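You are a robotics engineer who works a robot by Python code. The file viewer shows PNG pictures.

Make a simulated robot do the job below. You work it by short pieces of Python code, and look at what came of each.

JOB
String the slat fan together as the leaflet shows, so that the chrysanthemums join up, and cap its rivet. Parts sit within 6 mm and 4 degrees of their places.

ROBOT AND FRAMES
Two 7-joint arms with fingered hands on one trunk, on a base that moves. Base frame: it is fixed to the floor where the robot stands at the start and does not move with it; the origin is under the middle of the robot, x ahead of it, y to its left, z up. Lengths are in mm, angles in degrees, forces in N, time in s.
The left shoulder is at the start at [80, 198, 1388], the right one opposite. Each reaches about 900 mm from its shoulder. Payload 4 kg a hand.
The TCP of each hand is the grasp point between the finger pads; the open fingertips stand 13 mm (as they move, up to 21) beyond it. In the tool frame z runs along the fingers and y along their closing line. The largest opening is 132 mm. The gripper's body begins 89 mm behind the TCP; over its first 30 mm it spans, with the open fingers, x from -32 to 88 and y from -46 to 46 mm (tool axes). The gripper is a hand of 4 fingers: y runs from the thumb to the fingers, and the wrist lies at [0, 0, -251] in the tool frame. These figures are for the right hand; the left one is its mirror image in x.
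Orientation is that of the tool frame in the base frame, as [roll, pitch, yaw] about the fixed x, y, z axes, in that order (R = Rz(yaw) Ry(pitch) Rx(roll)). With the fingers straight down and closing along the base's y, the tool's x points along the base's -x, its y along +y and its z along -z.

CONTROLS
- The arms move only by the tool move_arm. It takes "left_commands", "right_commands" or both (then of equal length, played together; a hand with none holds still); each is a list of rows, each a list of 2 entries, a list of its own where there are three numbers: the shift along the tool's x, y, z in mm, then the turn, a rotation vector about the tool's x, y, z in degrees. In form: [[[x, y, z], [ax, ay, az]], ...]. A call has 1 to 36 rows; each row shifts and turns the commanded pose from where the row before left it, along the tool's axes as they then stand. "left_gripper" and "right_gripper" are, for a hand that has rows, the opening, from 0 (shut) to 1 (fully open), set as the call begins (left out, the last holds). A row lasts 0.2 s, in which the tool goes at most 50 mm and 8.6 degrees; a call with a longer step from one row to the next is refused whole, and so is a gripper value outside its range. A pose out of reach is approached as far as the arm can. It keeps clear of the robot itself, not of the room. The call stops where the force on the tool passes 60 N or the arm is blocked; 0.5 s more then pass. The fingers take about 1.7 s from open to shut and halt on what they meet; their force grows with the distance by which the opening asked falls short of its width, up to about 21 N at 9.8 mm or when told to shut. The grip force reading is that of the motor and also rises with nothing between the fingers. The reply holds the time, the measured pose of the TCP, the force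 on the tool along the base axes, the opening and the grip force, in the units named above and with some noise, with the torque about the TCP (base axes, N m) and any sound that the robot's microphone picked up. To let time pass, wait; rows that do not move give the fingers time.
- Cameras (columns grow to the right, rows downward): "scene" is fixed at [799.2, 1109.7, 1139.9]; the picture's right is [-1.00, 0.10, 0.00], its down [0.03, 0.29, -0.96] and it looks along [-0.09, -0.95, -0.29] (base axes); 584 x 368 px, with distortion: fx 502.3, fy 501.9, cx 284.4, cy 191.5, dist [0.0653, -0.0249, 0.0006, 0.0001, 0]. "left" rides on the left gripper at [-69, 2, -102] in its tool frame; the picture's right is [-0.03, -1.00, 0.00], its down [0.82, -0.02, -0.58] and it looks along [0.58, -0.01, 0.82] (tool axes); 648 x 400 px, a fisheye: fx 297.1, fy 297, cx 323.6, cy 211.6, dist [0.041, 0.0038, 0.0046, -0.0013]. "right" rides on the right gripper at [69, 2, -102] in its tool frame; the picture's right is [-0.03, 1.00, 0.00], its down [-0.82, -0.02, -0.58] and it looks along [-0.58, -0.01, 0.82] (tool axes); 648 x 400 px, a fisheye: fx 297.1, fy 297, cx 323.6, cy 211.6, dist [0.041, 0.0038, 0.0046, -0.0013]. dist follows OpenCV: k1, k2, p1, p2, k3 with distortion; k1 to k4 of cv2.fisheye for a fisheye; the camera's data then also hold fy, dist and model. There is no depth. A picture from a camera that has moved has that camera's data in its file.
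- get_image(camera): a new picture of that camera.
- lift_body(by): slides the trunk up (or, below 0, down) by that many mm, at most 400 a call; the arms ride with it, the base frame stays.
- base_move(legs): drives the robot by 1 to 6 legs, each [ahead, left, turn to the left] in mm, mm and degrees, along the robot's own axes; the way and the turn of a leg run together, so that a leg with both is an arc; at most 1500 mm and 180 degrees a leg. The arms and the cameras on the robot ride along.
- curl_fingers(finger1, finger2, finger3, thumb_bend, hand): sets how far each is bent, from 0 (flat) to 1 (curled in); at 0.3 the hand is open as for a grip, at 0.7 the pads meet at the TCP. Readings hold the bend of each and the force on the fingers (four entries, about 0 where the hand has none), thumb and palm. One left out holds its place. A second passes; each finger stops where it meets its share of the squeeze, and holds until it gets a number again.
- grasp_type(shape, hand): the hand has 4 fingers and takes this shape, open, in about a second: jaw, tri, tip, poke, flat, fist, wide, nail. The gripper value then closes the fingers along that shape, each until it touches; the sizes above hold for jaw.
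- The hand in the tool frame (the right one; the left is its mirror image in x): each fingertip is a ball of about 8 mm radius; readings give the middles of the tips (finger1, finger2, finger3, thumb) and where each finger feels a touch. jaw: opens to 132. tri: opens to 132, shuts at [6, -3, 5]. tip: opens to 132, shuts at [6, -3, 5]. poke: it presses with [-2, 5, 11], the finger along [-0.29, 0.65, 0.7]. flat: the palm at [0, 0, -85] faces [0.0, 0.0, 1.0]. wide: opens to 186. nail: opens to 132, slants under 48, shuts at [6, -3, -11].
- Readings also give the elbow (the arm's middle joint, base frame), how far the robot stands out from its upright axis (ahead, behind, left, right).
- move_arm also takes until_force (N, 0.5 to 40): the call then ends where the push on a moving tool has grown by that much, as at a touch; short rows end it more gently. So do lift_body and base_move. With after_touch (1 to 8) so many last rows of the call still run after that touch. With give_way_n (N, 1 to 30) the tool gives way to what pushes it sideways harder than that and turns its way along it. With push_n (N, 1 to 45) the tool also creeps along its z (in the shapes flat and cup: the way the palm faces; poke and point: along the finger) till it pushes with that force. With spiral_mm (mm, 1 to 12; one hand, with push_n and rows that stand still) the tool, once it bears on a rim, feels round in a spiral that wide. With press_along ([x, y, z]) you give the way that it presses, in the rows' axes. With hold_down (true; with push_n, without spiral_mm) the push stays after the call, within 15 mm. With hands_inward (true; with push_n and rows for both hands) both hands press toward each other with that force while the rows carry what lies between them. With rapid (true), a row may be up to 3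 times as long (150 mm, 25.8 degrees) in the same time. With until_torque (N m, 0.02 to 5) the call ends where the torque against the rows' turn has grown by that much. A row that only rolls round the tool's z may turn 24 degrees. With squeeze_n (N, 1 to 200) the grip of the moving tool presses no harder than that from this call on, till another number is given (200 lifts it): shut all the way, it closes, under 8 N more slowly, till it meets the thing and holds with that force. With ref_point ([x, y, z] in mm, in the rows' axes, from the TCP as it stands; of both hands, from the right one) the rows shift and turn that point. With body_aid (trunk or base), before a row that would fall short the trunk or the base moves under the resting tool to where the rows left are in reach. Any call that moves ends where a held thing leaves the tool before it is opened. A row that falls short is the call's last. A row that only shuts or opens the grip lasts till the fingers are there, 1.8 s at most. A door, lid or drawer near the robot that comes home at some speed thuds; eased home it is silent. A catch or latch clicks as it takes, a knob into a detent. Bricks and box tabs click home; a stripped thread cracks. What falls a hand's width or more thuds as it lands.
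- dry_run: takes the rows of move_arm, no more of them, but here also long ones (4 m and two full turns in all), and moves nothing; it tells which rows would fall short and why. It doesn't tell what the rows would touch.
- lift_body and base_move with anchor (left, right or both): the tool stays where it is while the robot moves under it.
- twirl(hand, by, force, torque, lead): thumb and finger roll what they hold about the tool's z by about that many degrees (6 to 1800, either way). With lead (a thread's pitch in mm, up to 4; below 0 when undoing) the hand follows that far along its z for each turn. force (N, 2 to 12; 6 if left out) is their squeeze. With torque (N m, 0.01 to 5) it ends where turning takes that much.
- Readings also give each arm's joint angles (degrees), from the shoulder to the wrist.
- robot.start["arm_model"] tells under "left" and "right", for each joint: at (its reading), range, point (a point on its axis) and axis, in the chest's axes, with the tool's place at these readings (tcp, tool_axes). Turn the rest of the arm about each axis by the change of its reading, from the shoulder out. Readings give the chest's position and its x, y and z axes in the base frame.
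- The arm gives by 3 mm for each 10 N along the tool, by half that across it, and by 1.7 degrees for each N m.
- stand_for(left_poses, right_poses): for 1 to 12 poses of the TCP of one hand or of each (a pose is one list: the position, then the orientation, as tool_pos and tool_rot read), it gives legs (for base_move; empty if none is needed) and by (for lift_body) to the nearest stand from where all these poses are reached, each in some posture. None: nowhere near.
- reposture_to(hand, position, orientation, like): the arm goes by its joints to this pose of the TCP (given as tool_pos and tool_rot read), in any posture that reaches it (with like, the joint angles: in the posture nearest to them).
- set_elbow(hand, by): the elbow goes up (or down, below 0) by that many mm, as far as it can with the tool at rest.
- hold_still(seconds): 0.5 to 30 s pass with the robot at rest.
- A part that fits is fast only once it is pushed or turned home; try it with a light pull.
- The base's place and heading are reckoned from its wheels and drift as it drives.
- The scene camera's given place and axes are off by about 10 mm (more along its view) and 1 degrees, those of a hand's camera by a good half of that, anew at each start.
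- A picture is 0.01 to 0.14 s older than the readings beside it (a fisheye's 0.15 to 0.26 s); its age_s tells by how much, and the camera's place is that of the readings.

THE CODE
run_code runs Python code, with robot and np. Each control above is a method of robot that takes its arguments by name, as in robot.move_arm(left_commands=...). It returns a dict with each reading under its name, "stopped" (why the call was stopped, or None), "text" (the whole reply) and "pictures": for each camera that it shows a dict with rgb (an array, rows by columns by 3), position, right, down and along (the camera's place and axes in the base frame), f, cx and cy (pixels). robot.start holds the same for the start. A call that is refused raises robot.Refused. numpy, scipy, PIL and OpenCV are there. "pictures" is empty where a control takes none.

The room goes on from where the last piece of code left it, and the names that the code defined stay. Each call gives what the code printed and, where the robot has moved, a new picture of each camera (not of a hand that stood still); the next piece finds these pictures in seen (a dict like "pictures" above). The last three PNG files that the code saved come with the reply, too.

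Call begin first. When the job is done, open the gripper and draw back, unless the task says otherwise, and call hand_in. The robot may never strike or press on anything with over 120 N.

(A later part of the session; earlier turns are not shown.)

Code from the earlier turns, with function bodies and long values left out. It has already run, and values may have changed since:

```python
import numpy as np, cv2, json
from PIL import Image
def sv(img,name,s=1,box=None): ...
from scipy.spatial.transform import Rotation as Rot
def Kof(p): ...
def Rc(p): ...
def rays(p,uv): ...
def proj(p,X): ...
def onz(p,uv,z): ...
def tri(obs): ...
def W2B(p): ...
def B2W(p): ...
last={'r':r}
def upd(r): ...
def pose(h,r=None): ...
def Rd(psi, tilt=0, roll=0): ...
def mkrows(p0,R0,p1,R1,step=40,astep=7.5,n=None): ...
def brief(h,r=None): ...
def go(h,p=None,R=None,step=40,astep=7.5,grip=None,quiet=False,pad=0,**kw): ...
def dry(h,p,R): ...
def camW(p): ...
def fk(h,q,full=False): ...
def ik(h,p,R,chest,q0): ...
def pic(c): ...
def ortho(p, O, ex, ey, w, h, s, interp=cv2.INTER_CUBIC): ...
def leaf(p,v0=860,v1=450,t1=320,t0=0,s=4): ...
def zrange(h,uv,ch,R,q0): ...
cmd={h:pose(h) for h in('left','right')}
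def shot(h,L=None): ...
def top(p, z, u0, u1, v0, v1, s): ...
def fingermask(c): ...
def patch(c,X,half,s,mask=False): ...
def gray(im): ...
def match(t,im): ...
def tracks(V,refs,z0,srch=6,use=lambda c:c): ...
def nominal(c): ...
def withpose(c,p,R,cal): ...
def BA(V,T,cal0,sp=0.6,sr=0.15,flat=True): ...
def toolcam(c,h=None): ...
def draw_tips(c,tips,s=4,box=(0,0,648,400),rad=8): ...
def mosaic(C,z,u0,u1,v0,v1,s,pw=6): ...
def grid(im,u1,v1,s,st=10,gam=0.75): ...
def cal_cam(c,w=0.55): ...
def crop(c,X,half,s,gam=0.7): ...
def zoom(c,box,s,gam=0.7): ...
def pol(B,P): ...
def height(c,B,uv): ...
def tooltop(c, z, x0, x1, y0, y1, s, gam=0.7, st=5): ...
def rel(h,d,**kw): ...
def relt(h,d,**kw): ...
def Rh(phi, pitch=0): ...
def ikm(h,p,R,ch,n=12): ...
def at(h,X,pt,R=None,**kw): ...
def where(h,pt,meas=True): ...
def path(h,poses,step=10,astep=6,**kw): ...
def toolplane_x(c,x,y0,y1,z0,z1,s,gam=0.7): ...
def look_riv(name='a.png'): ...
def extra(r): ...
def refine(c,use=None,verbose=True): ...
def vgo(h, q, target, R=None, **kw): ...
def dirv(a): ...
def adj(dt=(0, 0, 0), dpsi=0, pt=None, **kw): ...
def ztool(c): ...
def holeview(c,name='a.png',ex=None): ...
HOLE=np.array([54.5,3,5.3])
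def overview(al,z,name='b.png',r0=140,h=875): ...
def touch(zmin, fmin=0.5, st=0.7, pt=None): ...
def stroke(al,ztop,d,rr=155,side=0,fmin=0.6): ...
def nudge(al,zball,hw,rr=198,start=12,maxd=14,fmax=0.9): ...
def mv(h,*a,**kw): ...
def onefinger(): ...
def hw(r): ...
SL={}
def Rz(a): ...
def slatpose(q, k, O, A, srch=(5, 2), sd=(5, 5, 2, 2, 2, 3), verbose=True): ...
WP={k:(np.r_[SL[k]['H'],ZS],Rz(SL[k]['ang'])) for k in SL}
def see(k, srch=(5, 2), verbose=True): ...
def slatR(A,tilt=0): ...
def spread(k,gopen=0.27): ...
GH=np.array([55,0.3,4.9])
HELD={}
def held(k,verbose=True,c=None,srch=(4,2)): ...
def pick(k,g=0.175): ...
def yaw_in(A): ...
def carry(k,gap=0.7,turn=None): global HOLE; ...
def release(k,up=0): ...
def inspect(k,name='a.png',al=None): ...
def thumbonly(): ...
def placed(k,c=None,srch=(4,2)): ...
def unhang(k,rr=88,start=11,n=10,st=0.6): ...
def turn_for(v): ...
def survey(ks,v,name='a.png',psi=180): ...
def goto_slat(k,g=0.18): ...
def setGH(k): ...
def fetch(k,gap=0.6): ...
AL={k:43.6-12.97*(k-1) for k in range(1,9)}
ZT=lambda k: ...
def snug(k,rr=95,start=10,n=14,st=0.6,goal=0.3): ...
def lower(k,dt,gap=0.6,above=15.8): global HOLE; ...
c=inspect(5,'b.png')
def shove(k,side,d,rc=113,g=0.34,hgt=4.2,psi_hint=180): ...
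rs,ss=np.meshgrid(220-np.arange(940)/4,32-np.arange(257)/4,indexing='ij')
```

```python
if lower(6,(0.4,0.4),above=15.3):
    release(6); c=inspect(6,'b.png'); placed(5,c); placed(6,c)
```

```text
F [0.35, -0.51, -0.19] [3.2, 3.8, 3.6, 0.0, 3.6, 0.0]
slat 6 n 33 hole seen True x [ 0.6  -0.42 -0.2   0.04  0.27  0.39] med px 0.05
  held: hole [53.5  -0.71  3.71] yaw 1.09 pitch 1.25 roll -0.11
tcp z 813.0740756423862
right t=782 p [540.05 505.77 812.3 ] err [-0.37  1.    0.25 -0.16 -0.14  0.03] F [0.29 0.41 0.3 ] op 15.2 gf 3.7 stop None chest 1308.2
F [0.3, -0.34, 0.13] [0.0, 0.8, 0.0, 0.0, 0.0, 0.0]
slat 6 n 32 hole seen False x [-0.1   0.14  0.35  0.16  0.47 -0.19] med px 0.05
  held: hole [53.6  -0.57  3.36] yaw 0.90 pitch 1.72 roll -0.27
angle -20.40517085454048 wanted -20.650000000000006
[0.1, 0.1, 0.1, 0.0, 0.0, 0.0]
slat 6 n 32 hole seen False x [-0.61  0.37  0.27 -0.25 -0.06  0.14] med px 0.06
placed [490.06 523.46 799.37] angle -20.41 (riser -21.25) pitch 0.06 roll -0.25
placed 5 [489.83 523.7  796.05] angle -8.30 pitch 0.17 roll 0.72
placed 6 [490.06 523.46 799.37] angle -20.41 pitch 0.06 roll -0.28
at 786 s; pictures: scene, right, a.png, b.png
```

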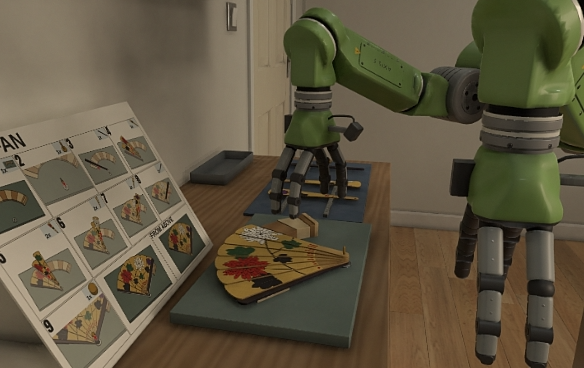

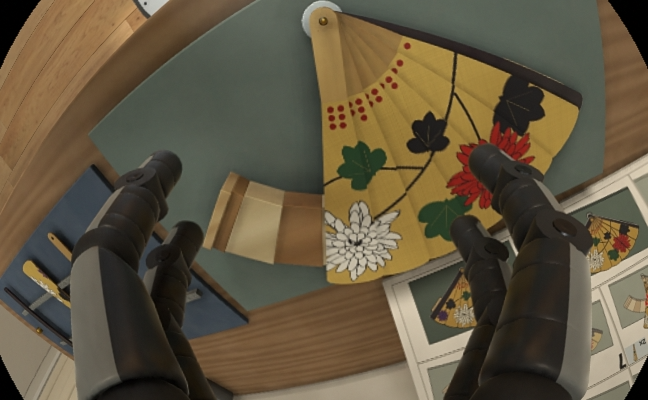

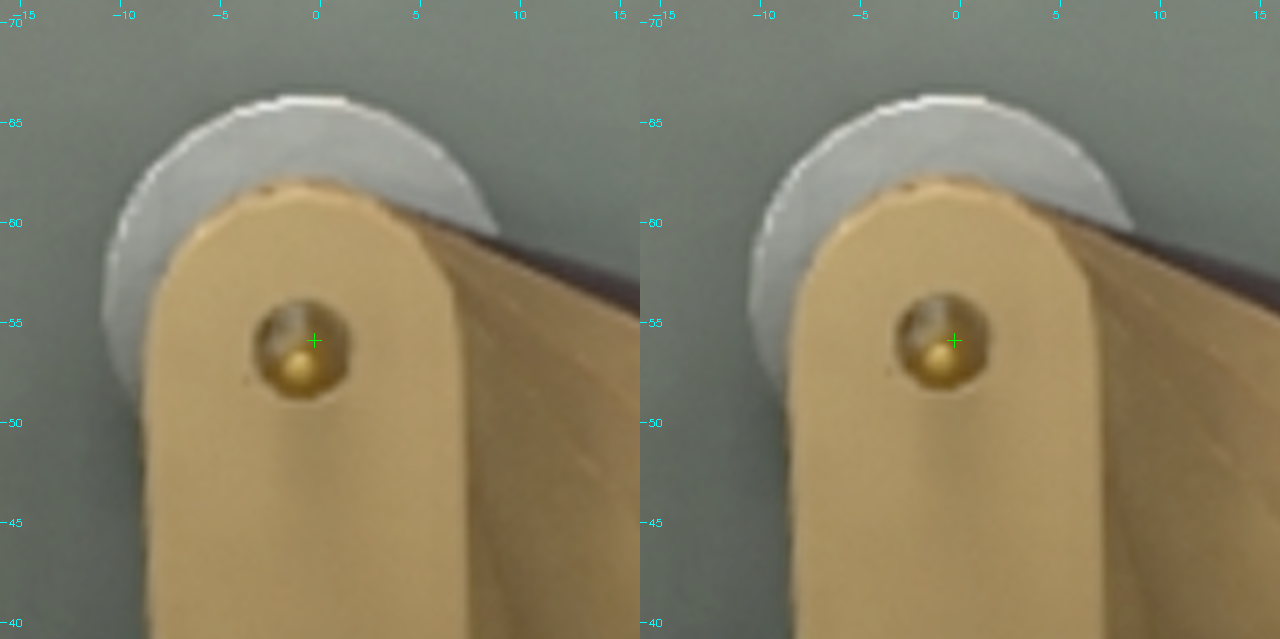

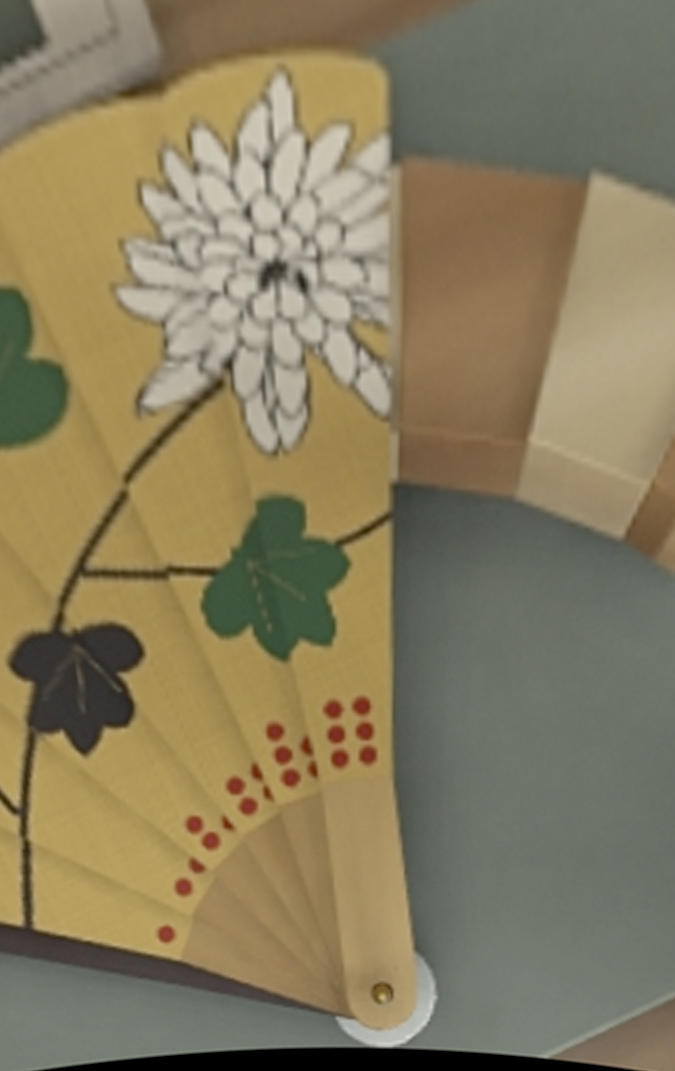

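```python
c1=snug(6,start=7.5); c=inspect(6,'c.png')
fetch(7)
```

```text
placed 6 [490.96 522.7  798.68] angle -20.37 pitch 0.01 roll -0.09
touch [588.09 509.8  805.64] [0.0, 1.2, 0.1, 0.0, 0.0, 0.1]
[0.0, 0.0] placed 6 [490.29 523.65 799.4 ] angle -20.49 pitch 0.19 roll -0.04
[0.1, 0.1] placed 6 [489.99 523.81 798.17] angle -20.48 pitch 0.22 roll -0.09
[0.1, 0.0] placed 6 [490.71 523.35 799.05] angle -20.49 pitch -0.03 roll -0.06
[0.0, 0.1] placed 6 [490.64 523.11 799.27] angle -20.48 pitch -0.04 roll -0.06
[0.1, 0.0] placed 6 [490.48 523.12 798.6 ] angle -20.50 pitch 0.16 roll -0.22
[0.0, 0.0] placed 6 [490.55 523.24 798.42] angle -20.50 pitch 0.25 roll -0.19
[0.0, 0.0] placed 6 [490.62 523.41 798.91] angle -20.44 pitch 0.30 roll -0.19
[0.1, 1.0] placed 6 [490.82 522.73 797.88] angle -20.47 pitch 0.47 roll 0.02
[0.0, 0.1] placed 6 [491.25 523.34 798.23] angle -20.47 pitch 0.29 roll -0.18
[0.0, 0.0] placed 6 [491.31 523.01 798.59] angle -20.50 pitch 0.09 roll -0.07
[0.1, 0.0] placed 6 [490.56 523.18 798.46] angle -20.49 pitch -0.06 roll -0.09
[0.1, 0.0] placed 6 [490.8  522.75 798.28] angle -20.48 pitch -0.04 roll -0.16
[0.1, 0.0] placed 6 [490.62 522.8  797.93] angle -20.58 pitch 0.43 roll -0.18
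[0.0, 0.0] placed 6 [490.56 522.63 797.85] angle -20.58 pitch 0.45 roll -0.18
slat 6 n 31 hole seen False x [ 0.74  0.41 -0.83 -0.29 -0.08 -0.23] med px 0.05
placed [491.33 523.02 798.27] angle -20.78 (riser -21.25) pitch 0.08 roll -0.29
GH [50.98  0.3   4.9 ]
[18.5, 12.0, 43.8, 36.5, 143.3, 112.5, -148.7]
slat 7 n 21 hole seen True x [ 0.71  1.38  0.81  0.03  0.2  -0.03] med px 0.03
  hole in tool [50.99  1.2  26.59] yaw 0.11 pitch -0.15 roll -0.06
[0.1, 0.0, 0.0, 0.0, 0.1, 0.1] 23.0
slat 7 n 22 hole seen True x [-0.1  -0.12  0.17 -0.07 -0.02 -0.01] med px 0.04
  hole in tool [50.39  0.24  8.03] yaw 0.09 pitch -0.20 roll -0.06
  z 5.76 [0.0, 0.0, 0.0, 0.0, 0.0, 0.0]
  z 4.91 [0.0, 0.0, 0.0, 0.1, 0.1, 0.1]
  z 4.92 [0.1, 0.0, 0.0, 0.0, 0.0, 0.0]
  z 4.57 [0.1, 1.3, 1.1, 0.1, 0.1, 0.0]
[2.7, 5.1, 4.9, 0.0, 2.5, 0.1] 16.7
slat 7 n 21 hole seen True x [ 0.34  0.11  0.75  0.07  0.28 -0.17] med px 0.04
  held: hole [50.31  0.11  3.82] yaw -0.09 pitch 0.47 roll -0.05
[2.8, 3.7, 3.8, 0.0, 2.6, 0.0] 16.6
slat 7 n 21 hole seen True x [ 0.05 -0.18  0.42 -0.22  0.58  0.29] med px 0.04
  held: hole [50.25 -0.07  3.41] yaw 0.21 pitch 1.05 roll 0.17
right t=844 [539.58 486.74 832.2 ] err [-4.36 -0.5  -1.71] F [0.29 0.09 0.3 ] op 16.1 [3.0, 3.8, 3.7, 0.0, 3.1, 0.0]
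[]
slat 7 n 20 hole seen False x [ 0.23  1.15  0.55 -0.56  0.4  -0.9 ] med px 0.05
  held: hole [50.02  1.08  2.86] yaw -0.70 pitch 1.44 roll 0.75
slat 7 n 21 hole seen True x [-0.3   0.03  0.5  -0.    0.12 -0.02] med px 0.04
  held: hole [50.3   1.11  2.35] yaw -0.72 pitch 1.56 roll 0.75
tcp z 822.6920802149433
at 846 s; pictures: scene, right, c.png, a.png, b.png
```

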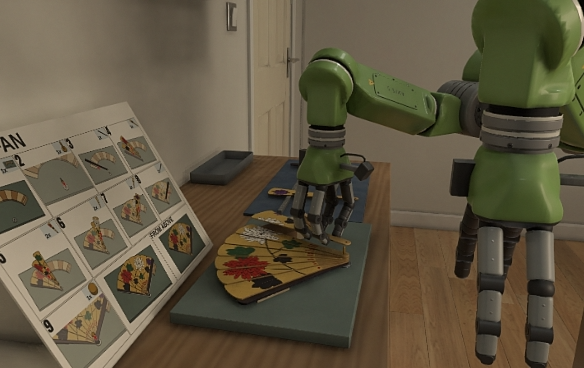

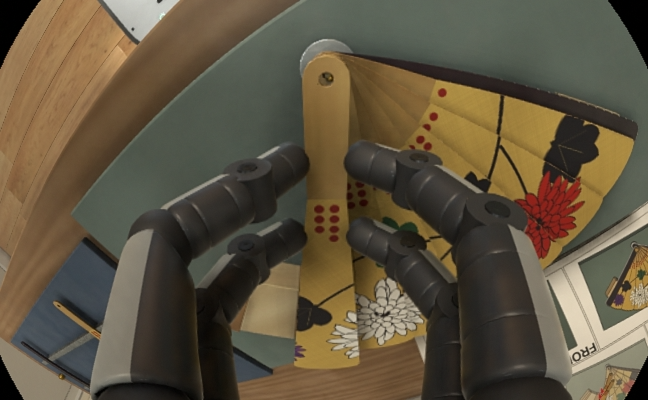

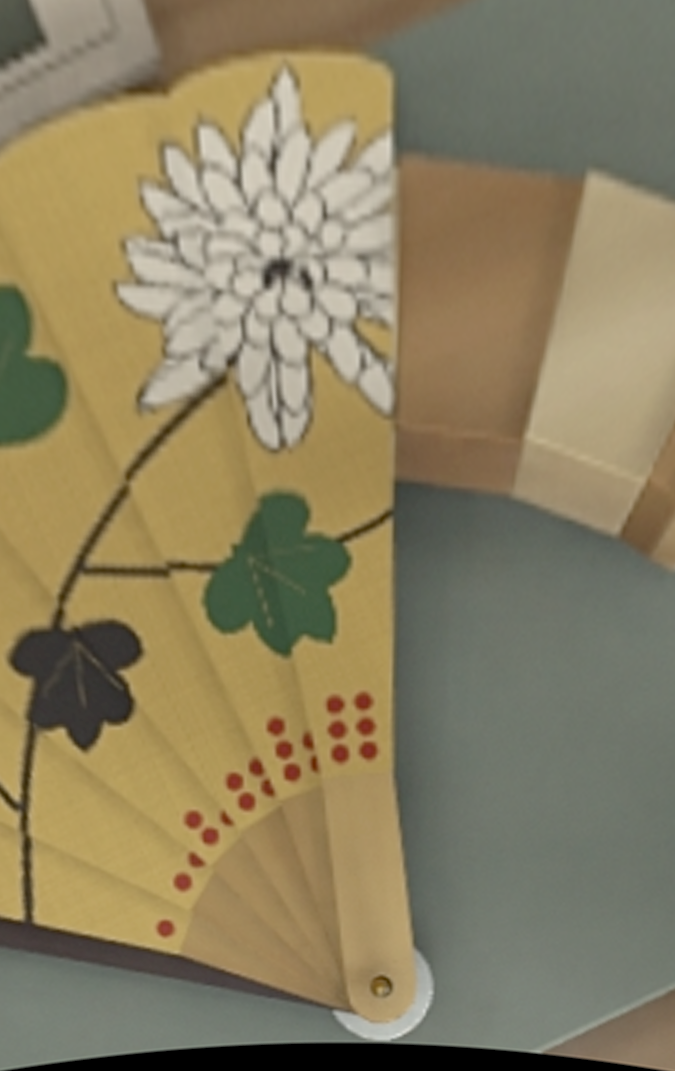

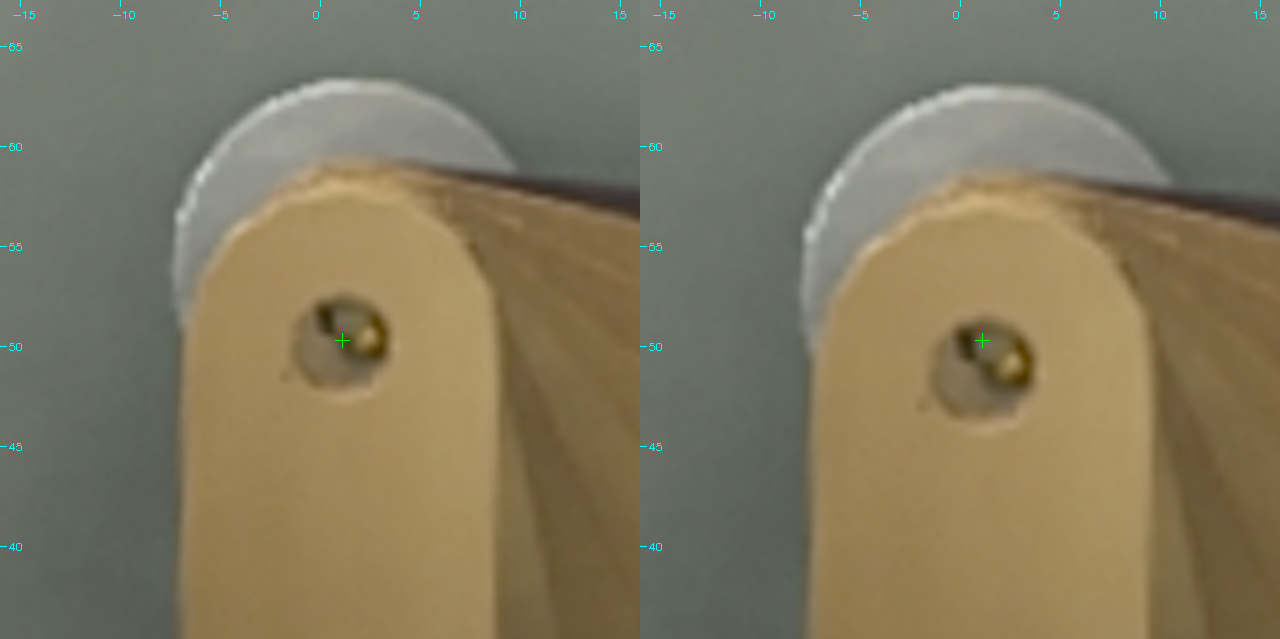

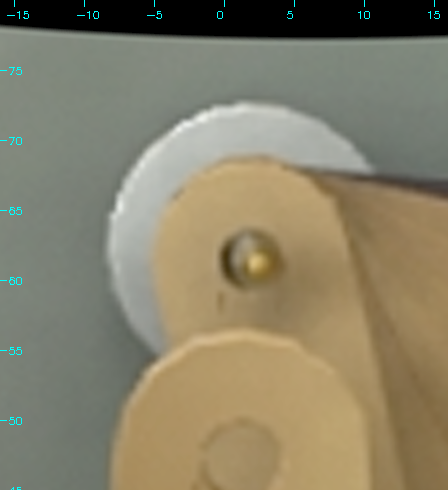

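```python
ZT=lambda k: 785.0+2.3*k
def dip(t):
    p,R=cmd['right']; X=p+R@HOLE; R1=R@Rot.from_euler('y',-t,degrees=True).as_matrix(); mv('right',X-R1@HOLE,R1,pad=2,quiet=True)
def lower(k,dt,gap=0.6,above=15.3,tilt=0):
    global HOLE
    adj([dt[0],dt[1],1],step=1.5,pad=2,quiet=True)
    if tilt: dip(tilt)
    c=shot('right'); holeview(c,'c.png')
    zend=ZT(k-1)+above+18*np.sin(np.radians(tilt))
    p=cmd['right'][0].copy(); p[2]=zend+1.2
    r=mv('right',p,step=1.5,pad=3,quiet=True); print('F',r['right_mean force'],r['right_finger forces'])
    O,A,c=held(k); holeview(c)
    if abs(O[2]-HOLE[2])>1.6 or r['right_mean force'][2]>1.2: print('CHECK: may sit on the pin'); return False
    for i in range(4):
        r=rel('right',[0,0,-0.7],pad=3,quiet=True); print('F',pose('right')[0][2],r['right_mean force'],r['right_finger forces'])
        if r['right_mean force'][2]>0.8: r=rel('right',[0,0,0.9],pad=3,quiet=True); print('F',r['right_mean force'],r['right_finger forces']); break
    for i in range(3):
        O,A,c=held(k,verbose=(i==0)); HOLE=O.copy(); Aw=pose('right')[1]@A; a=np.degrees(np.arctan2(Aw[1,0],Aw[0,0])); print('angle',a,'wanted',AL[k]+gap,'hole z',where('right',O)[2])
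        if abs(AL[k]+gap-a)<0.25: break
        adj(dpsi=AL[k]+gap-a,pad=3,quiet=True)
    holeview(c); return True
ok=lower(7,(-0.6,1.3),tilt=2.5)
Image.fromarray(zoom(pic('scene'),(290,210,380,280),10)).save('b.png')
```

```text
tcp z 820.6984253449857
F [0.66, -0.1, 0.33] [3.2, 3.9, 3.9, 0.0, 2.9, 0.1]
slat 7 n 22 hole seen True x [ 0.51  0.1   0.54  0.78  0.92 -0.33] med px 0.05
  held: hole [49.78  1.22  1.83] yaw -1.05 pitch 2.49 roll -0.01
tcp z 813.4113442195469
F 815.3 [0.27, -0.32, 0.34] [3.0, 3.9, 4.1, 0.0, 2.6, 0.1]
F 815.7 [0.16, 0.2, 0.15] [3.0, 3.8, 4.1, 0.0, 2.6, 0.0]
F 814.4 [0.37, 0.5, -0.11] [3.2, 3.9, 4.2, 0.0, 2.6, 0.0]
cmd reset []
Traceback (most recent call last):
  File "code92", line 23, in <module>
    ok=lower(7,(-0.6,1.3),tilt=2.5)
  File "code92", line 16, in lower
    r=rel('right',[0,0,-0.7],pad=3,quiet=True); print('F',pose('right')[0][2],r['right_mean force'],r['right_finger forces'])
  File "code26", line 3, in rel
    return mv(h,cmd[h][0]+np.array(d,float),**kw)
  File "code61", line 6, in mv
    if r['stopped'] and 'until_force' not in kw: raise RuntimeError(r['stopped'])
                                                 ^^^^^^^^^^^^^^^^^^^^^^^^^^^^^^^^
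RuntimeError: stopped in row 4 (right hand): the held thing left the tool; the commanded pose is now the measured one
at 853 s; pictures: scene, right, c.png, a.png
```

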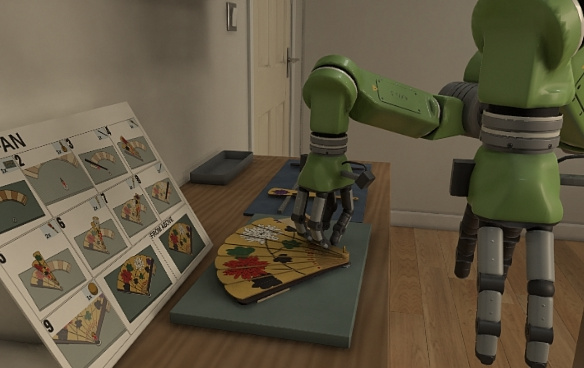

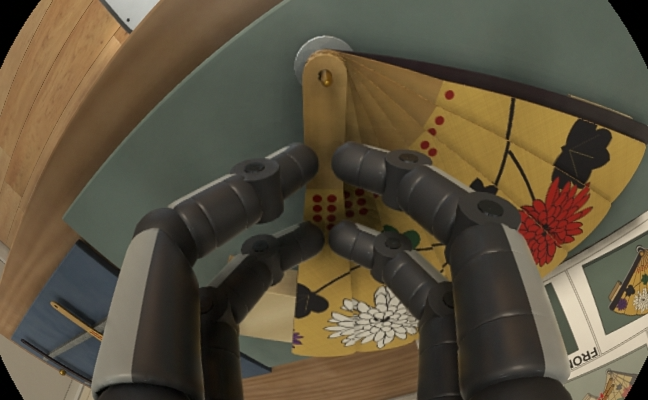

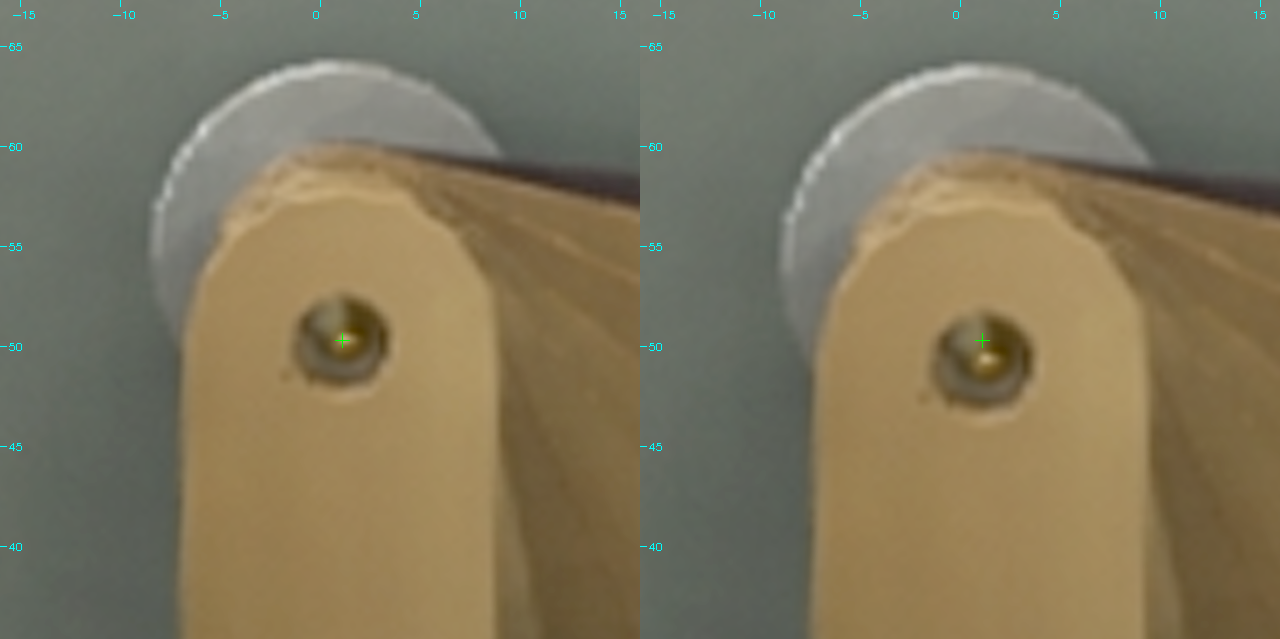

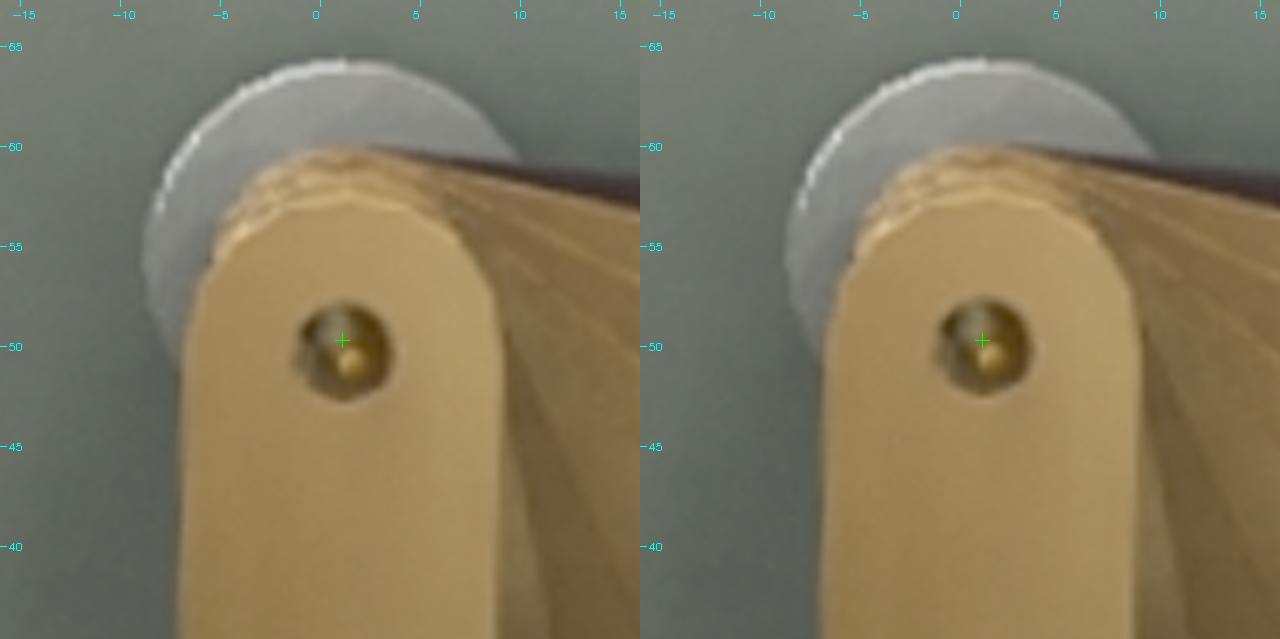

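```python
print(last['r']['right_finger forces'],extra(last['r']))
rel('right',[0,0,35],step=5,quiet=True)
c=inspect(7,'b.png')
for k in(7,6,5): placed(k,c)
```

```text
[0.8, 0.0, 0.0, 0.1, 0.0, 0.0] ['stopped in row 4 (right hand): the held thing left the tool; the commanded pose is now the measured one']
slat 7 n 21 hole seen False x [-0.29  0.56  0.48 -0.05 -0.2  -0.59] med px 0.04
placed [490.57 523.53 801.58] angle -34.11 (riser -34.22) pitch 0.20 roll -0.04
placed 7 [490.57 523.53 801.59] angle -34.11 pitch 0.20 roll -0.04
placed 6 [490.81 523.59 798.97] angle -20.75 pitch 0.34 roll -0.03
placed 5 [490.4  523.21 796.13] angle -8.08 pitch 0.39 roll 0.64
at 859 s; pictures: scene, right, b.png
```

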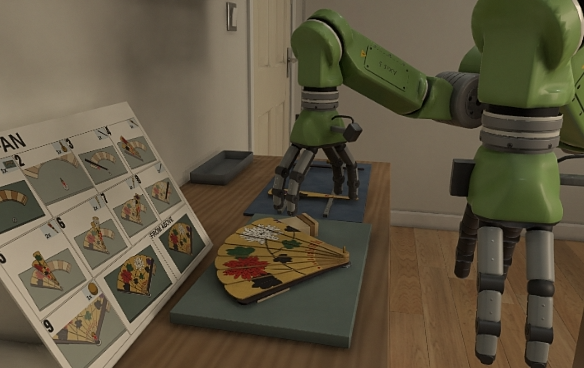

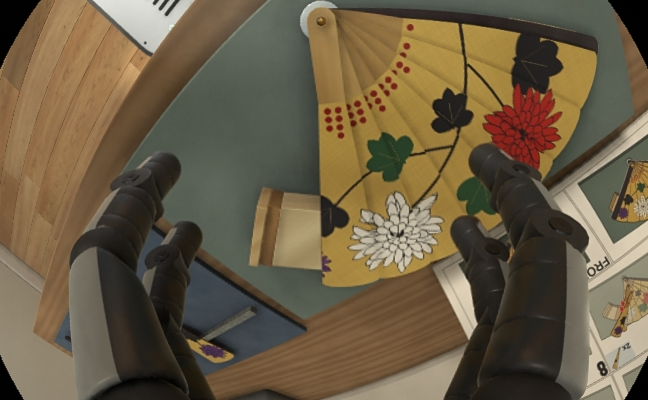

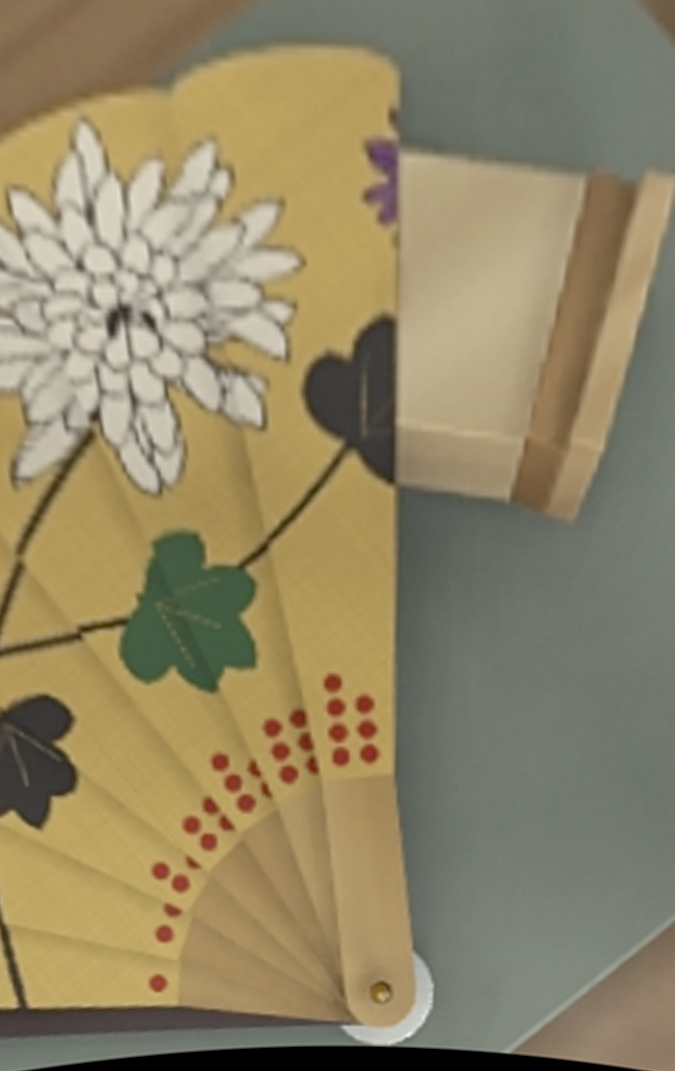

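```python
def pick(k,g=0.175,tilt=1.2):
    mv('right',grip=g,pad=2,quiet=True)
    RG=np.array([-18,0.3,4.9])
    tg=lambda O,A: O+A@[GH[0]+18,0,0]
    O,A,c=see(k,verbose=False)
    r=at('right',tg(O,A)+[0,0,3],RG,slatR(A,tilt),step=2.5,astep=2.5,pad=3,quiet=True); print(r['right_finger forces'],r['right_opening'])
    O,A,c=see(k)
    r=at('right',tg(O,A)+[0,0,0.3],RG,slatR(A,tilt),step=1.5,pad=3,quiet=True)
    for i in range(5):
        O,A,c=see(k,verbose=False); zt=(cmd['right'][1].T@(tg(O,A)-cmd['right'][0]))[2]
        print('  z %.2f'%zt,r['right_finger forces'])
        if sum(r['right_finger forces'])>0.6 or zt<4.4: break
        r=rel('right',[0,0,-0.7],pad=3,quiet=True)
    p,R=cmd['right']; HELD[k]=(R.T@(O-p),R.T@A)
    r=mv('right',grip=0.0,squeeze_n=4,pad=6,quiet=True); print(r['right_finger forces'],r['right_opening'])
    held(k)
    r=rel('right',[0,0,6],step=2,pad=2,quiet=True); print(r['right_finger forces'],r['right_opening'])
    return held(k)
fetch(8)
```

```text
GH [55.   0.3  4.9]
[7.6, -6.8, 30.1, 84.3, 128.1, 137.4, 34.0]
slat 8 n 27 hole seen True x [-0.52 -1.21 -0.4  -0.11  0.05 -0.11] med px 0.06
  hole in tool [54.56 -0.41 28.96] yaw 0.04 pitch -0.13 roll 0.12
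[0.0, 0.1, 0.0, 0.1, 0.0, 0.0] 22.4
slat 8 n 28 hole seen True x [-0.65 -0.01 -0.49  0.14 -0.1   0.02] med px 0.05
  hole in tool [55.29  0.1   8.04] yaw -0.06 pitch -1.29 roll -0.13
  z 5.93 [0.0, 0.0, 0.0, 0.0, 0.0, 0.1]
  z 5.21 [0.0, 0.4, 0.0, 0.1, 0.0, 0.0]
  z 5.12 [0.1, 1.4, 0.1, 0.0, 0.0, 0.1]
[3.5, 6.2, 5.4, 0.0, 3.6, 0.0] 13.5
slat 8 n 27 hole seen True x [ 0.44  1.01  0.29 -0.4   0.09 -0.8 ] med px 0.06
  held: hole [54.61  1.84  6.37] yaw -0.73 pitch -1.13 roll 0.14
[3.5, 4.0, 4.0, 0.0, 3.6, 0.1] 13.7
slat 8 n 28 hole seen True x [-0.02 -0.09  0.62 -0.38  0.71  0.18] med px 0.04
  held: hole [54.65  1.75  5.74] yaw -0.55 pitch -0.42 roll 0.52
right t=878 [537.98 471.96 834.1 ] err [ 1.18 -0.22 -2.14] F [-0.54 -0.28  0.  ] op 13.0 [3.5, 4.3, 4.2, 0.1, 3.4, 0.0]
[]
slat 8 n 28 hole seen True x [ 0.27 -0.19 -0.27  0.32 -0.15  0.16] med px 0.05
  held: hole [54.38  1.55  6.  ] yaw -0.40 pitch -0.56 roll 0.21
slat 8 n 28 hole seen True x [-0.08 -0.04  0.15 -0.05  0.03  0.02] med px 0.05
  held: hole [54.47  1.52  5.85] yaw -0.37 pitch -0.54 roll 0.25
tcp z 826.7065143946212
at 880 s; pictures: scene, right, a.png, b.png
```

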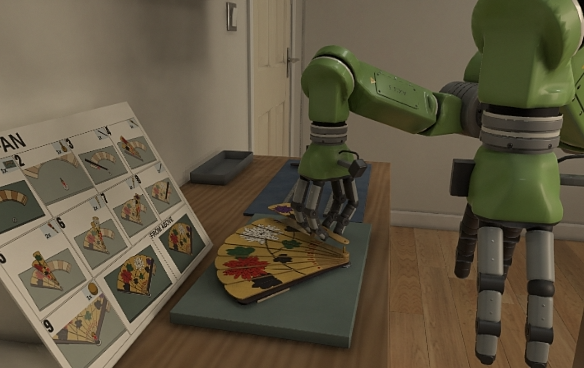

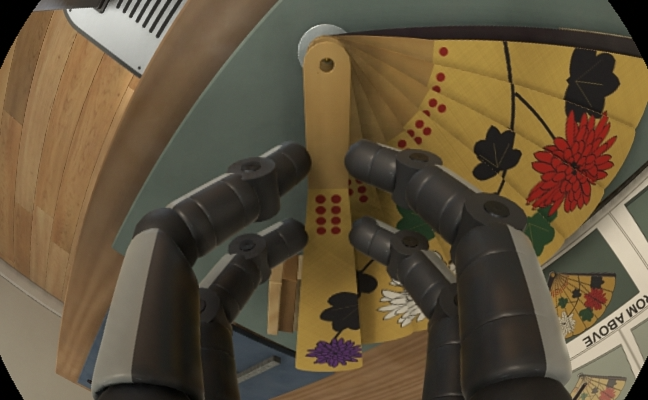

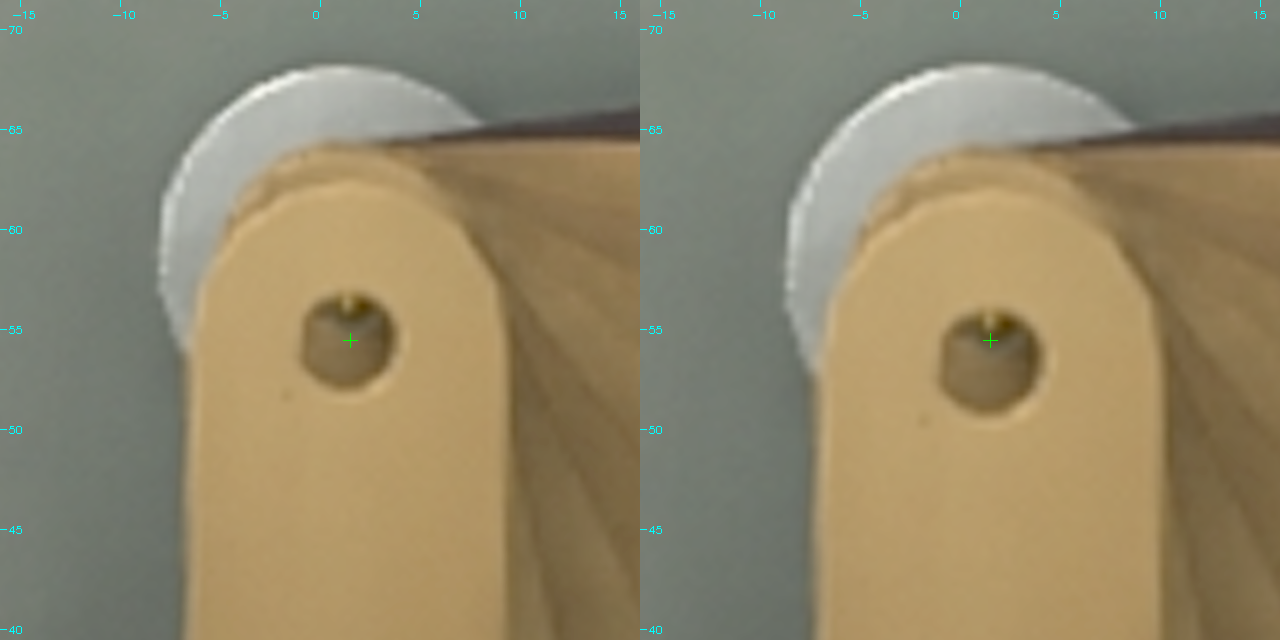

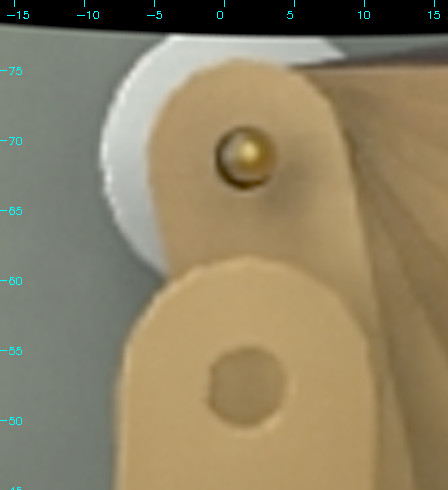

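```python
ZT=lambda k: 785.0+2.33*k
ok=lower(8,(1.0,0.15),tilt=1.5,gap=0.7)
Image.fromarray(zoom(pic('scene'),(290,210,380,280),10)).save('b.png')
```

```text
tcp z 825.1717851706308
F [0.18, -0.12, -0.01] [3.8, 4.3, 4.4, 0.0, 3.5, 0.0]
slat 8 n 28 hole seen True x [ 0.26 -0.89 -0.37  0.67 -0.05  0.65] med px 0.05
  held: hole [54.21  0.63  6.22] yaw 0.28 pitch -0.59 roll -0.41
tcp z 816.8425093422419
F 817.8 [0.1, -0.34, -0.3] [3.6, 4.3, 4.4, 0.0, 3.5, 0.1]
F 816.6 [-0.09, 0.07, 0.21] [3.7, 4.1, 4.4, 0.0, 3.5, 0.1]
F 815.9 [0.45, -0.1, -0.05] [4.1, 4.0, 4.4, 0.0, 3.2, 0.0]
F 815.9 [0.69, 0.21, 0.12] [3.9, 4.0, 4.4, 0.0, 3.2, 0.1]
slat 8 n 28 hole seen True x [ 0.18  0.76  0.43  0.07  0.42 -0.61] med px 0.06
  held: hole [54.04  1.38  5.78] yaw -0.33 pitch -0.17 roll -0.48
angle -46.726605446465975 wanted -46.49 hole z 808.7038756545358
tcp z 813.9557857939233
at 887 s; pictures: scene, right, c.png, a.png, b.png
```

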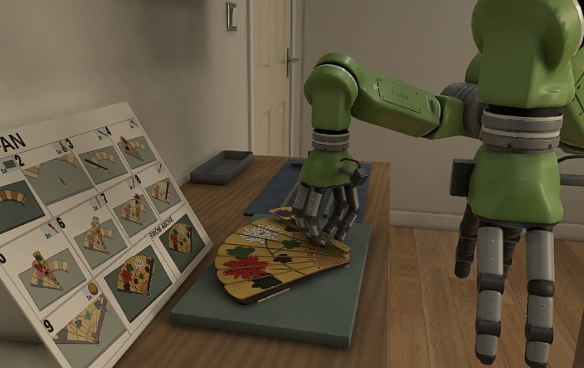

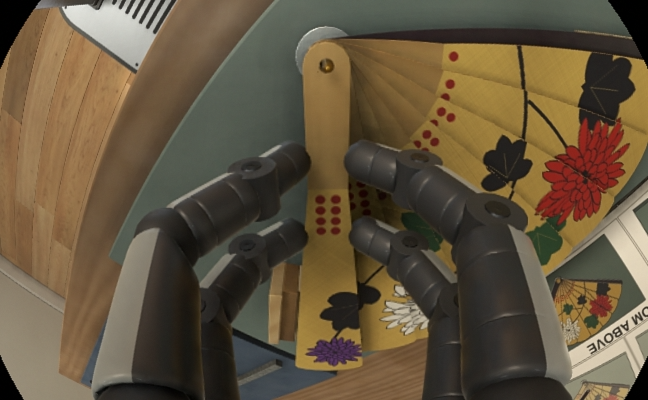

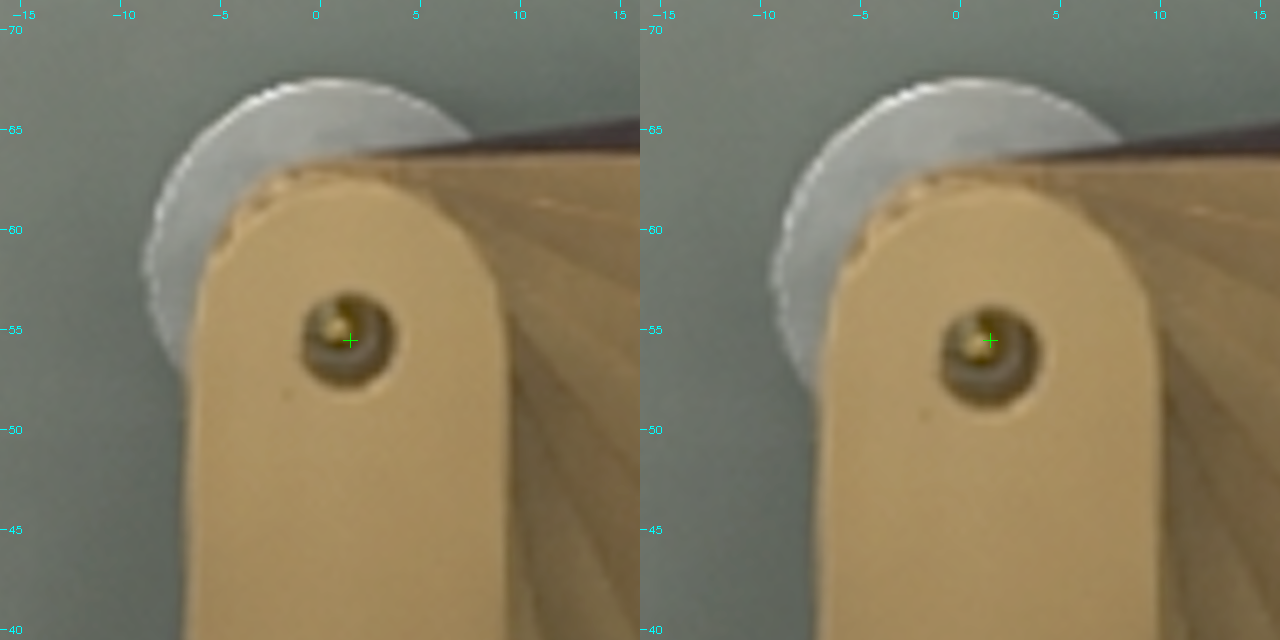

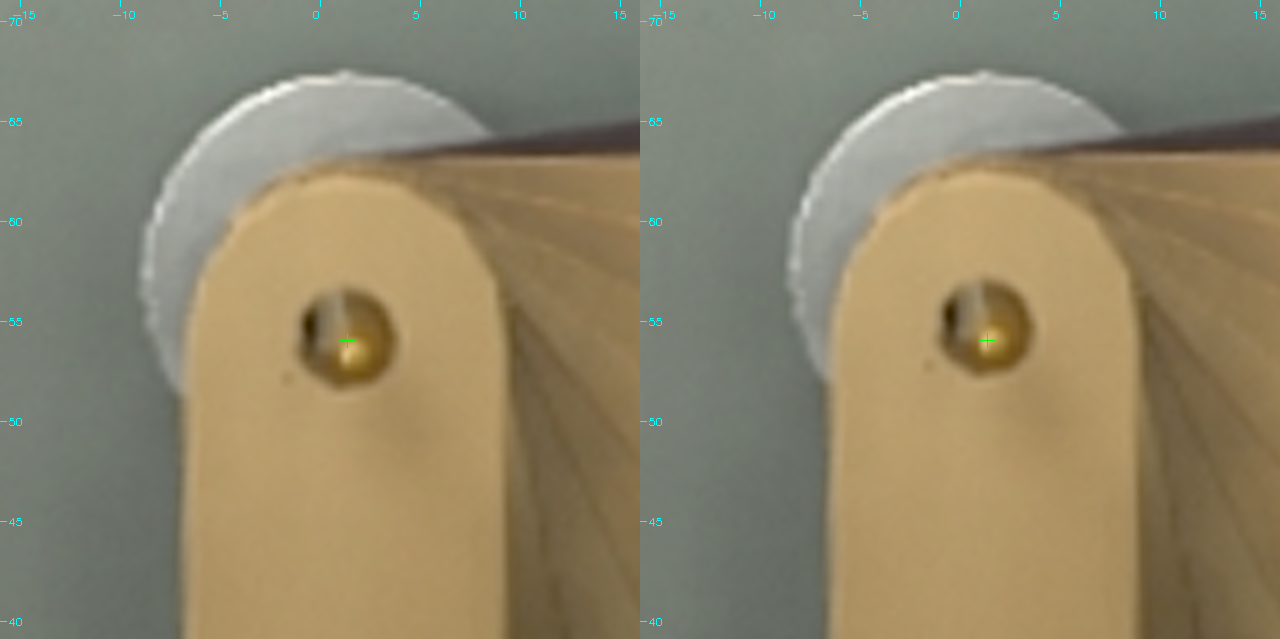

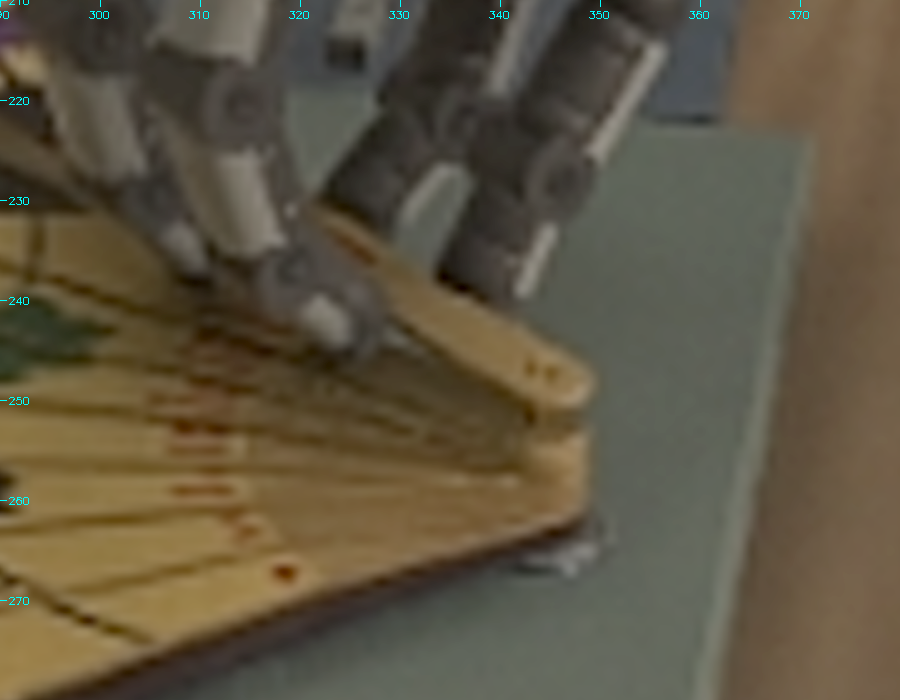

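```python
release(8); c=inspect(8,'b.png')
for k in(8,7,6): placed(k,c)
```

```text
[0.0, 0.0, 0.0, 0.0, 0.1, 0.0]
slat 8 n 26 hole seen False x [-0.48  0.57 -0.06 -0.16 -0.04 -0.34] med px 0.04
placed [490.59 523.64 803.58] angle -46.83 (riser -47.19) pitch 0.05 roll -0.16
placed 8 [490.59 523.64 803.59] angle -46.83 pitch 0.05 roll -0.19
placed 7 [491.51 522.91 800.42] angle -34.18 pitch 0.44 roll -0.96
placed 6 [491.4  523.16 799.39] angle -20.85 pitch 0.12 roll -0.00
at 891 s; pictures: scene, right, b.png
```

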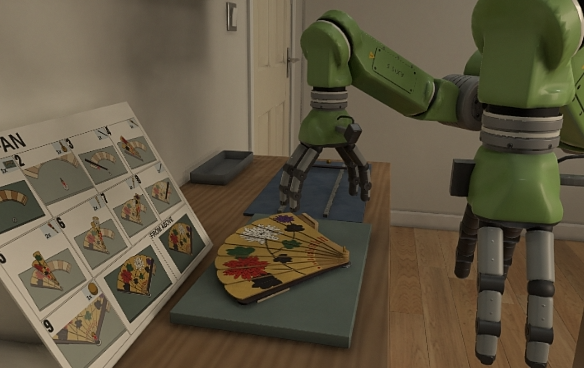

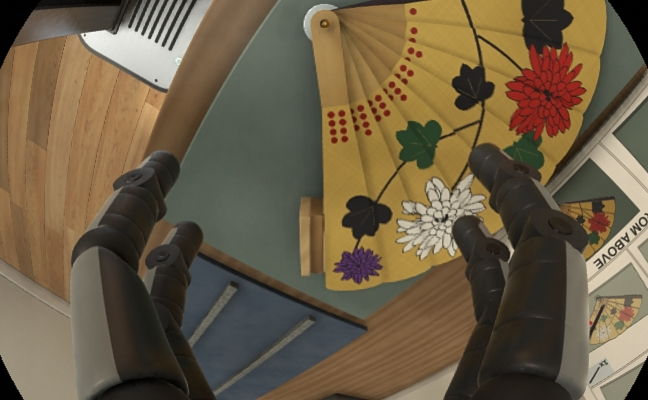

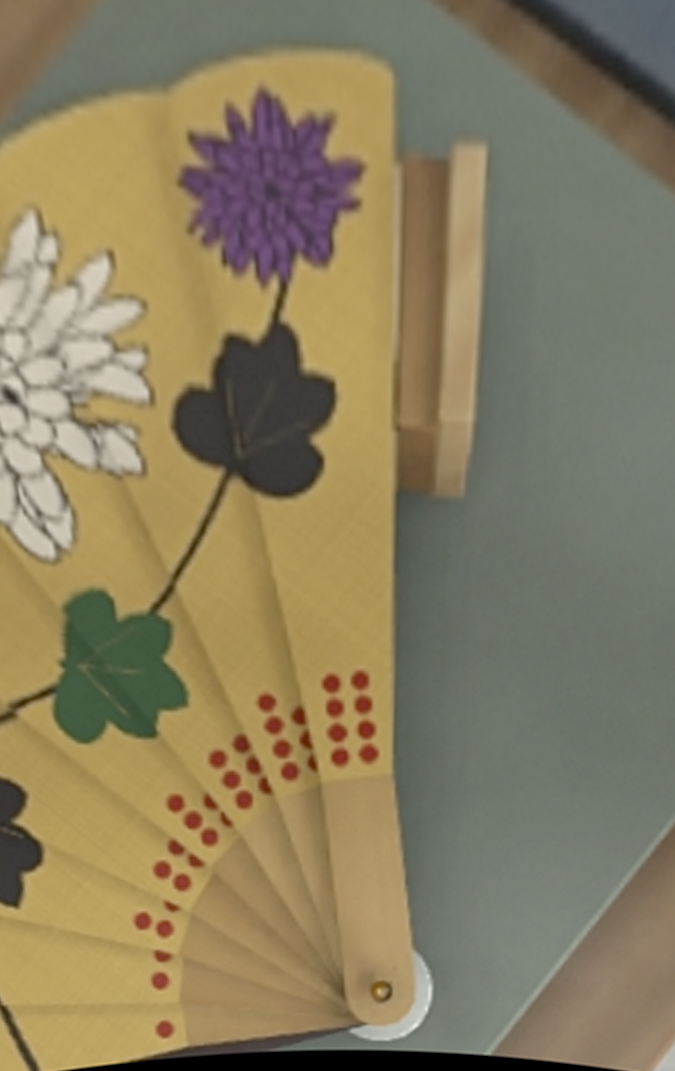

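```python
import inspect as _insp
print(cmd['right'][0], pose('right'))
```

```text
[531.77 466.92 879.4 ] (array([530.19, 467.08, 878.  ]), array([[-0.6,  0.8, -0. ],
       [ 0.8,  0.6,  0. ],
       [ 0. ,  0. , -1. ]]))
at 891 s; pictures: none, as the robot has not moved
```

```python
survey([],-125)
```

```text
at 897 s; pictures: scene, right, a.png
```

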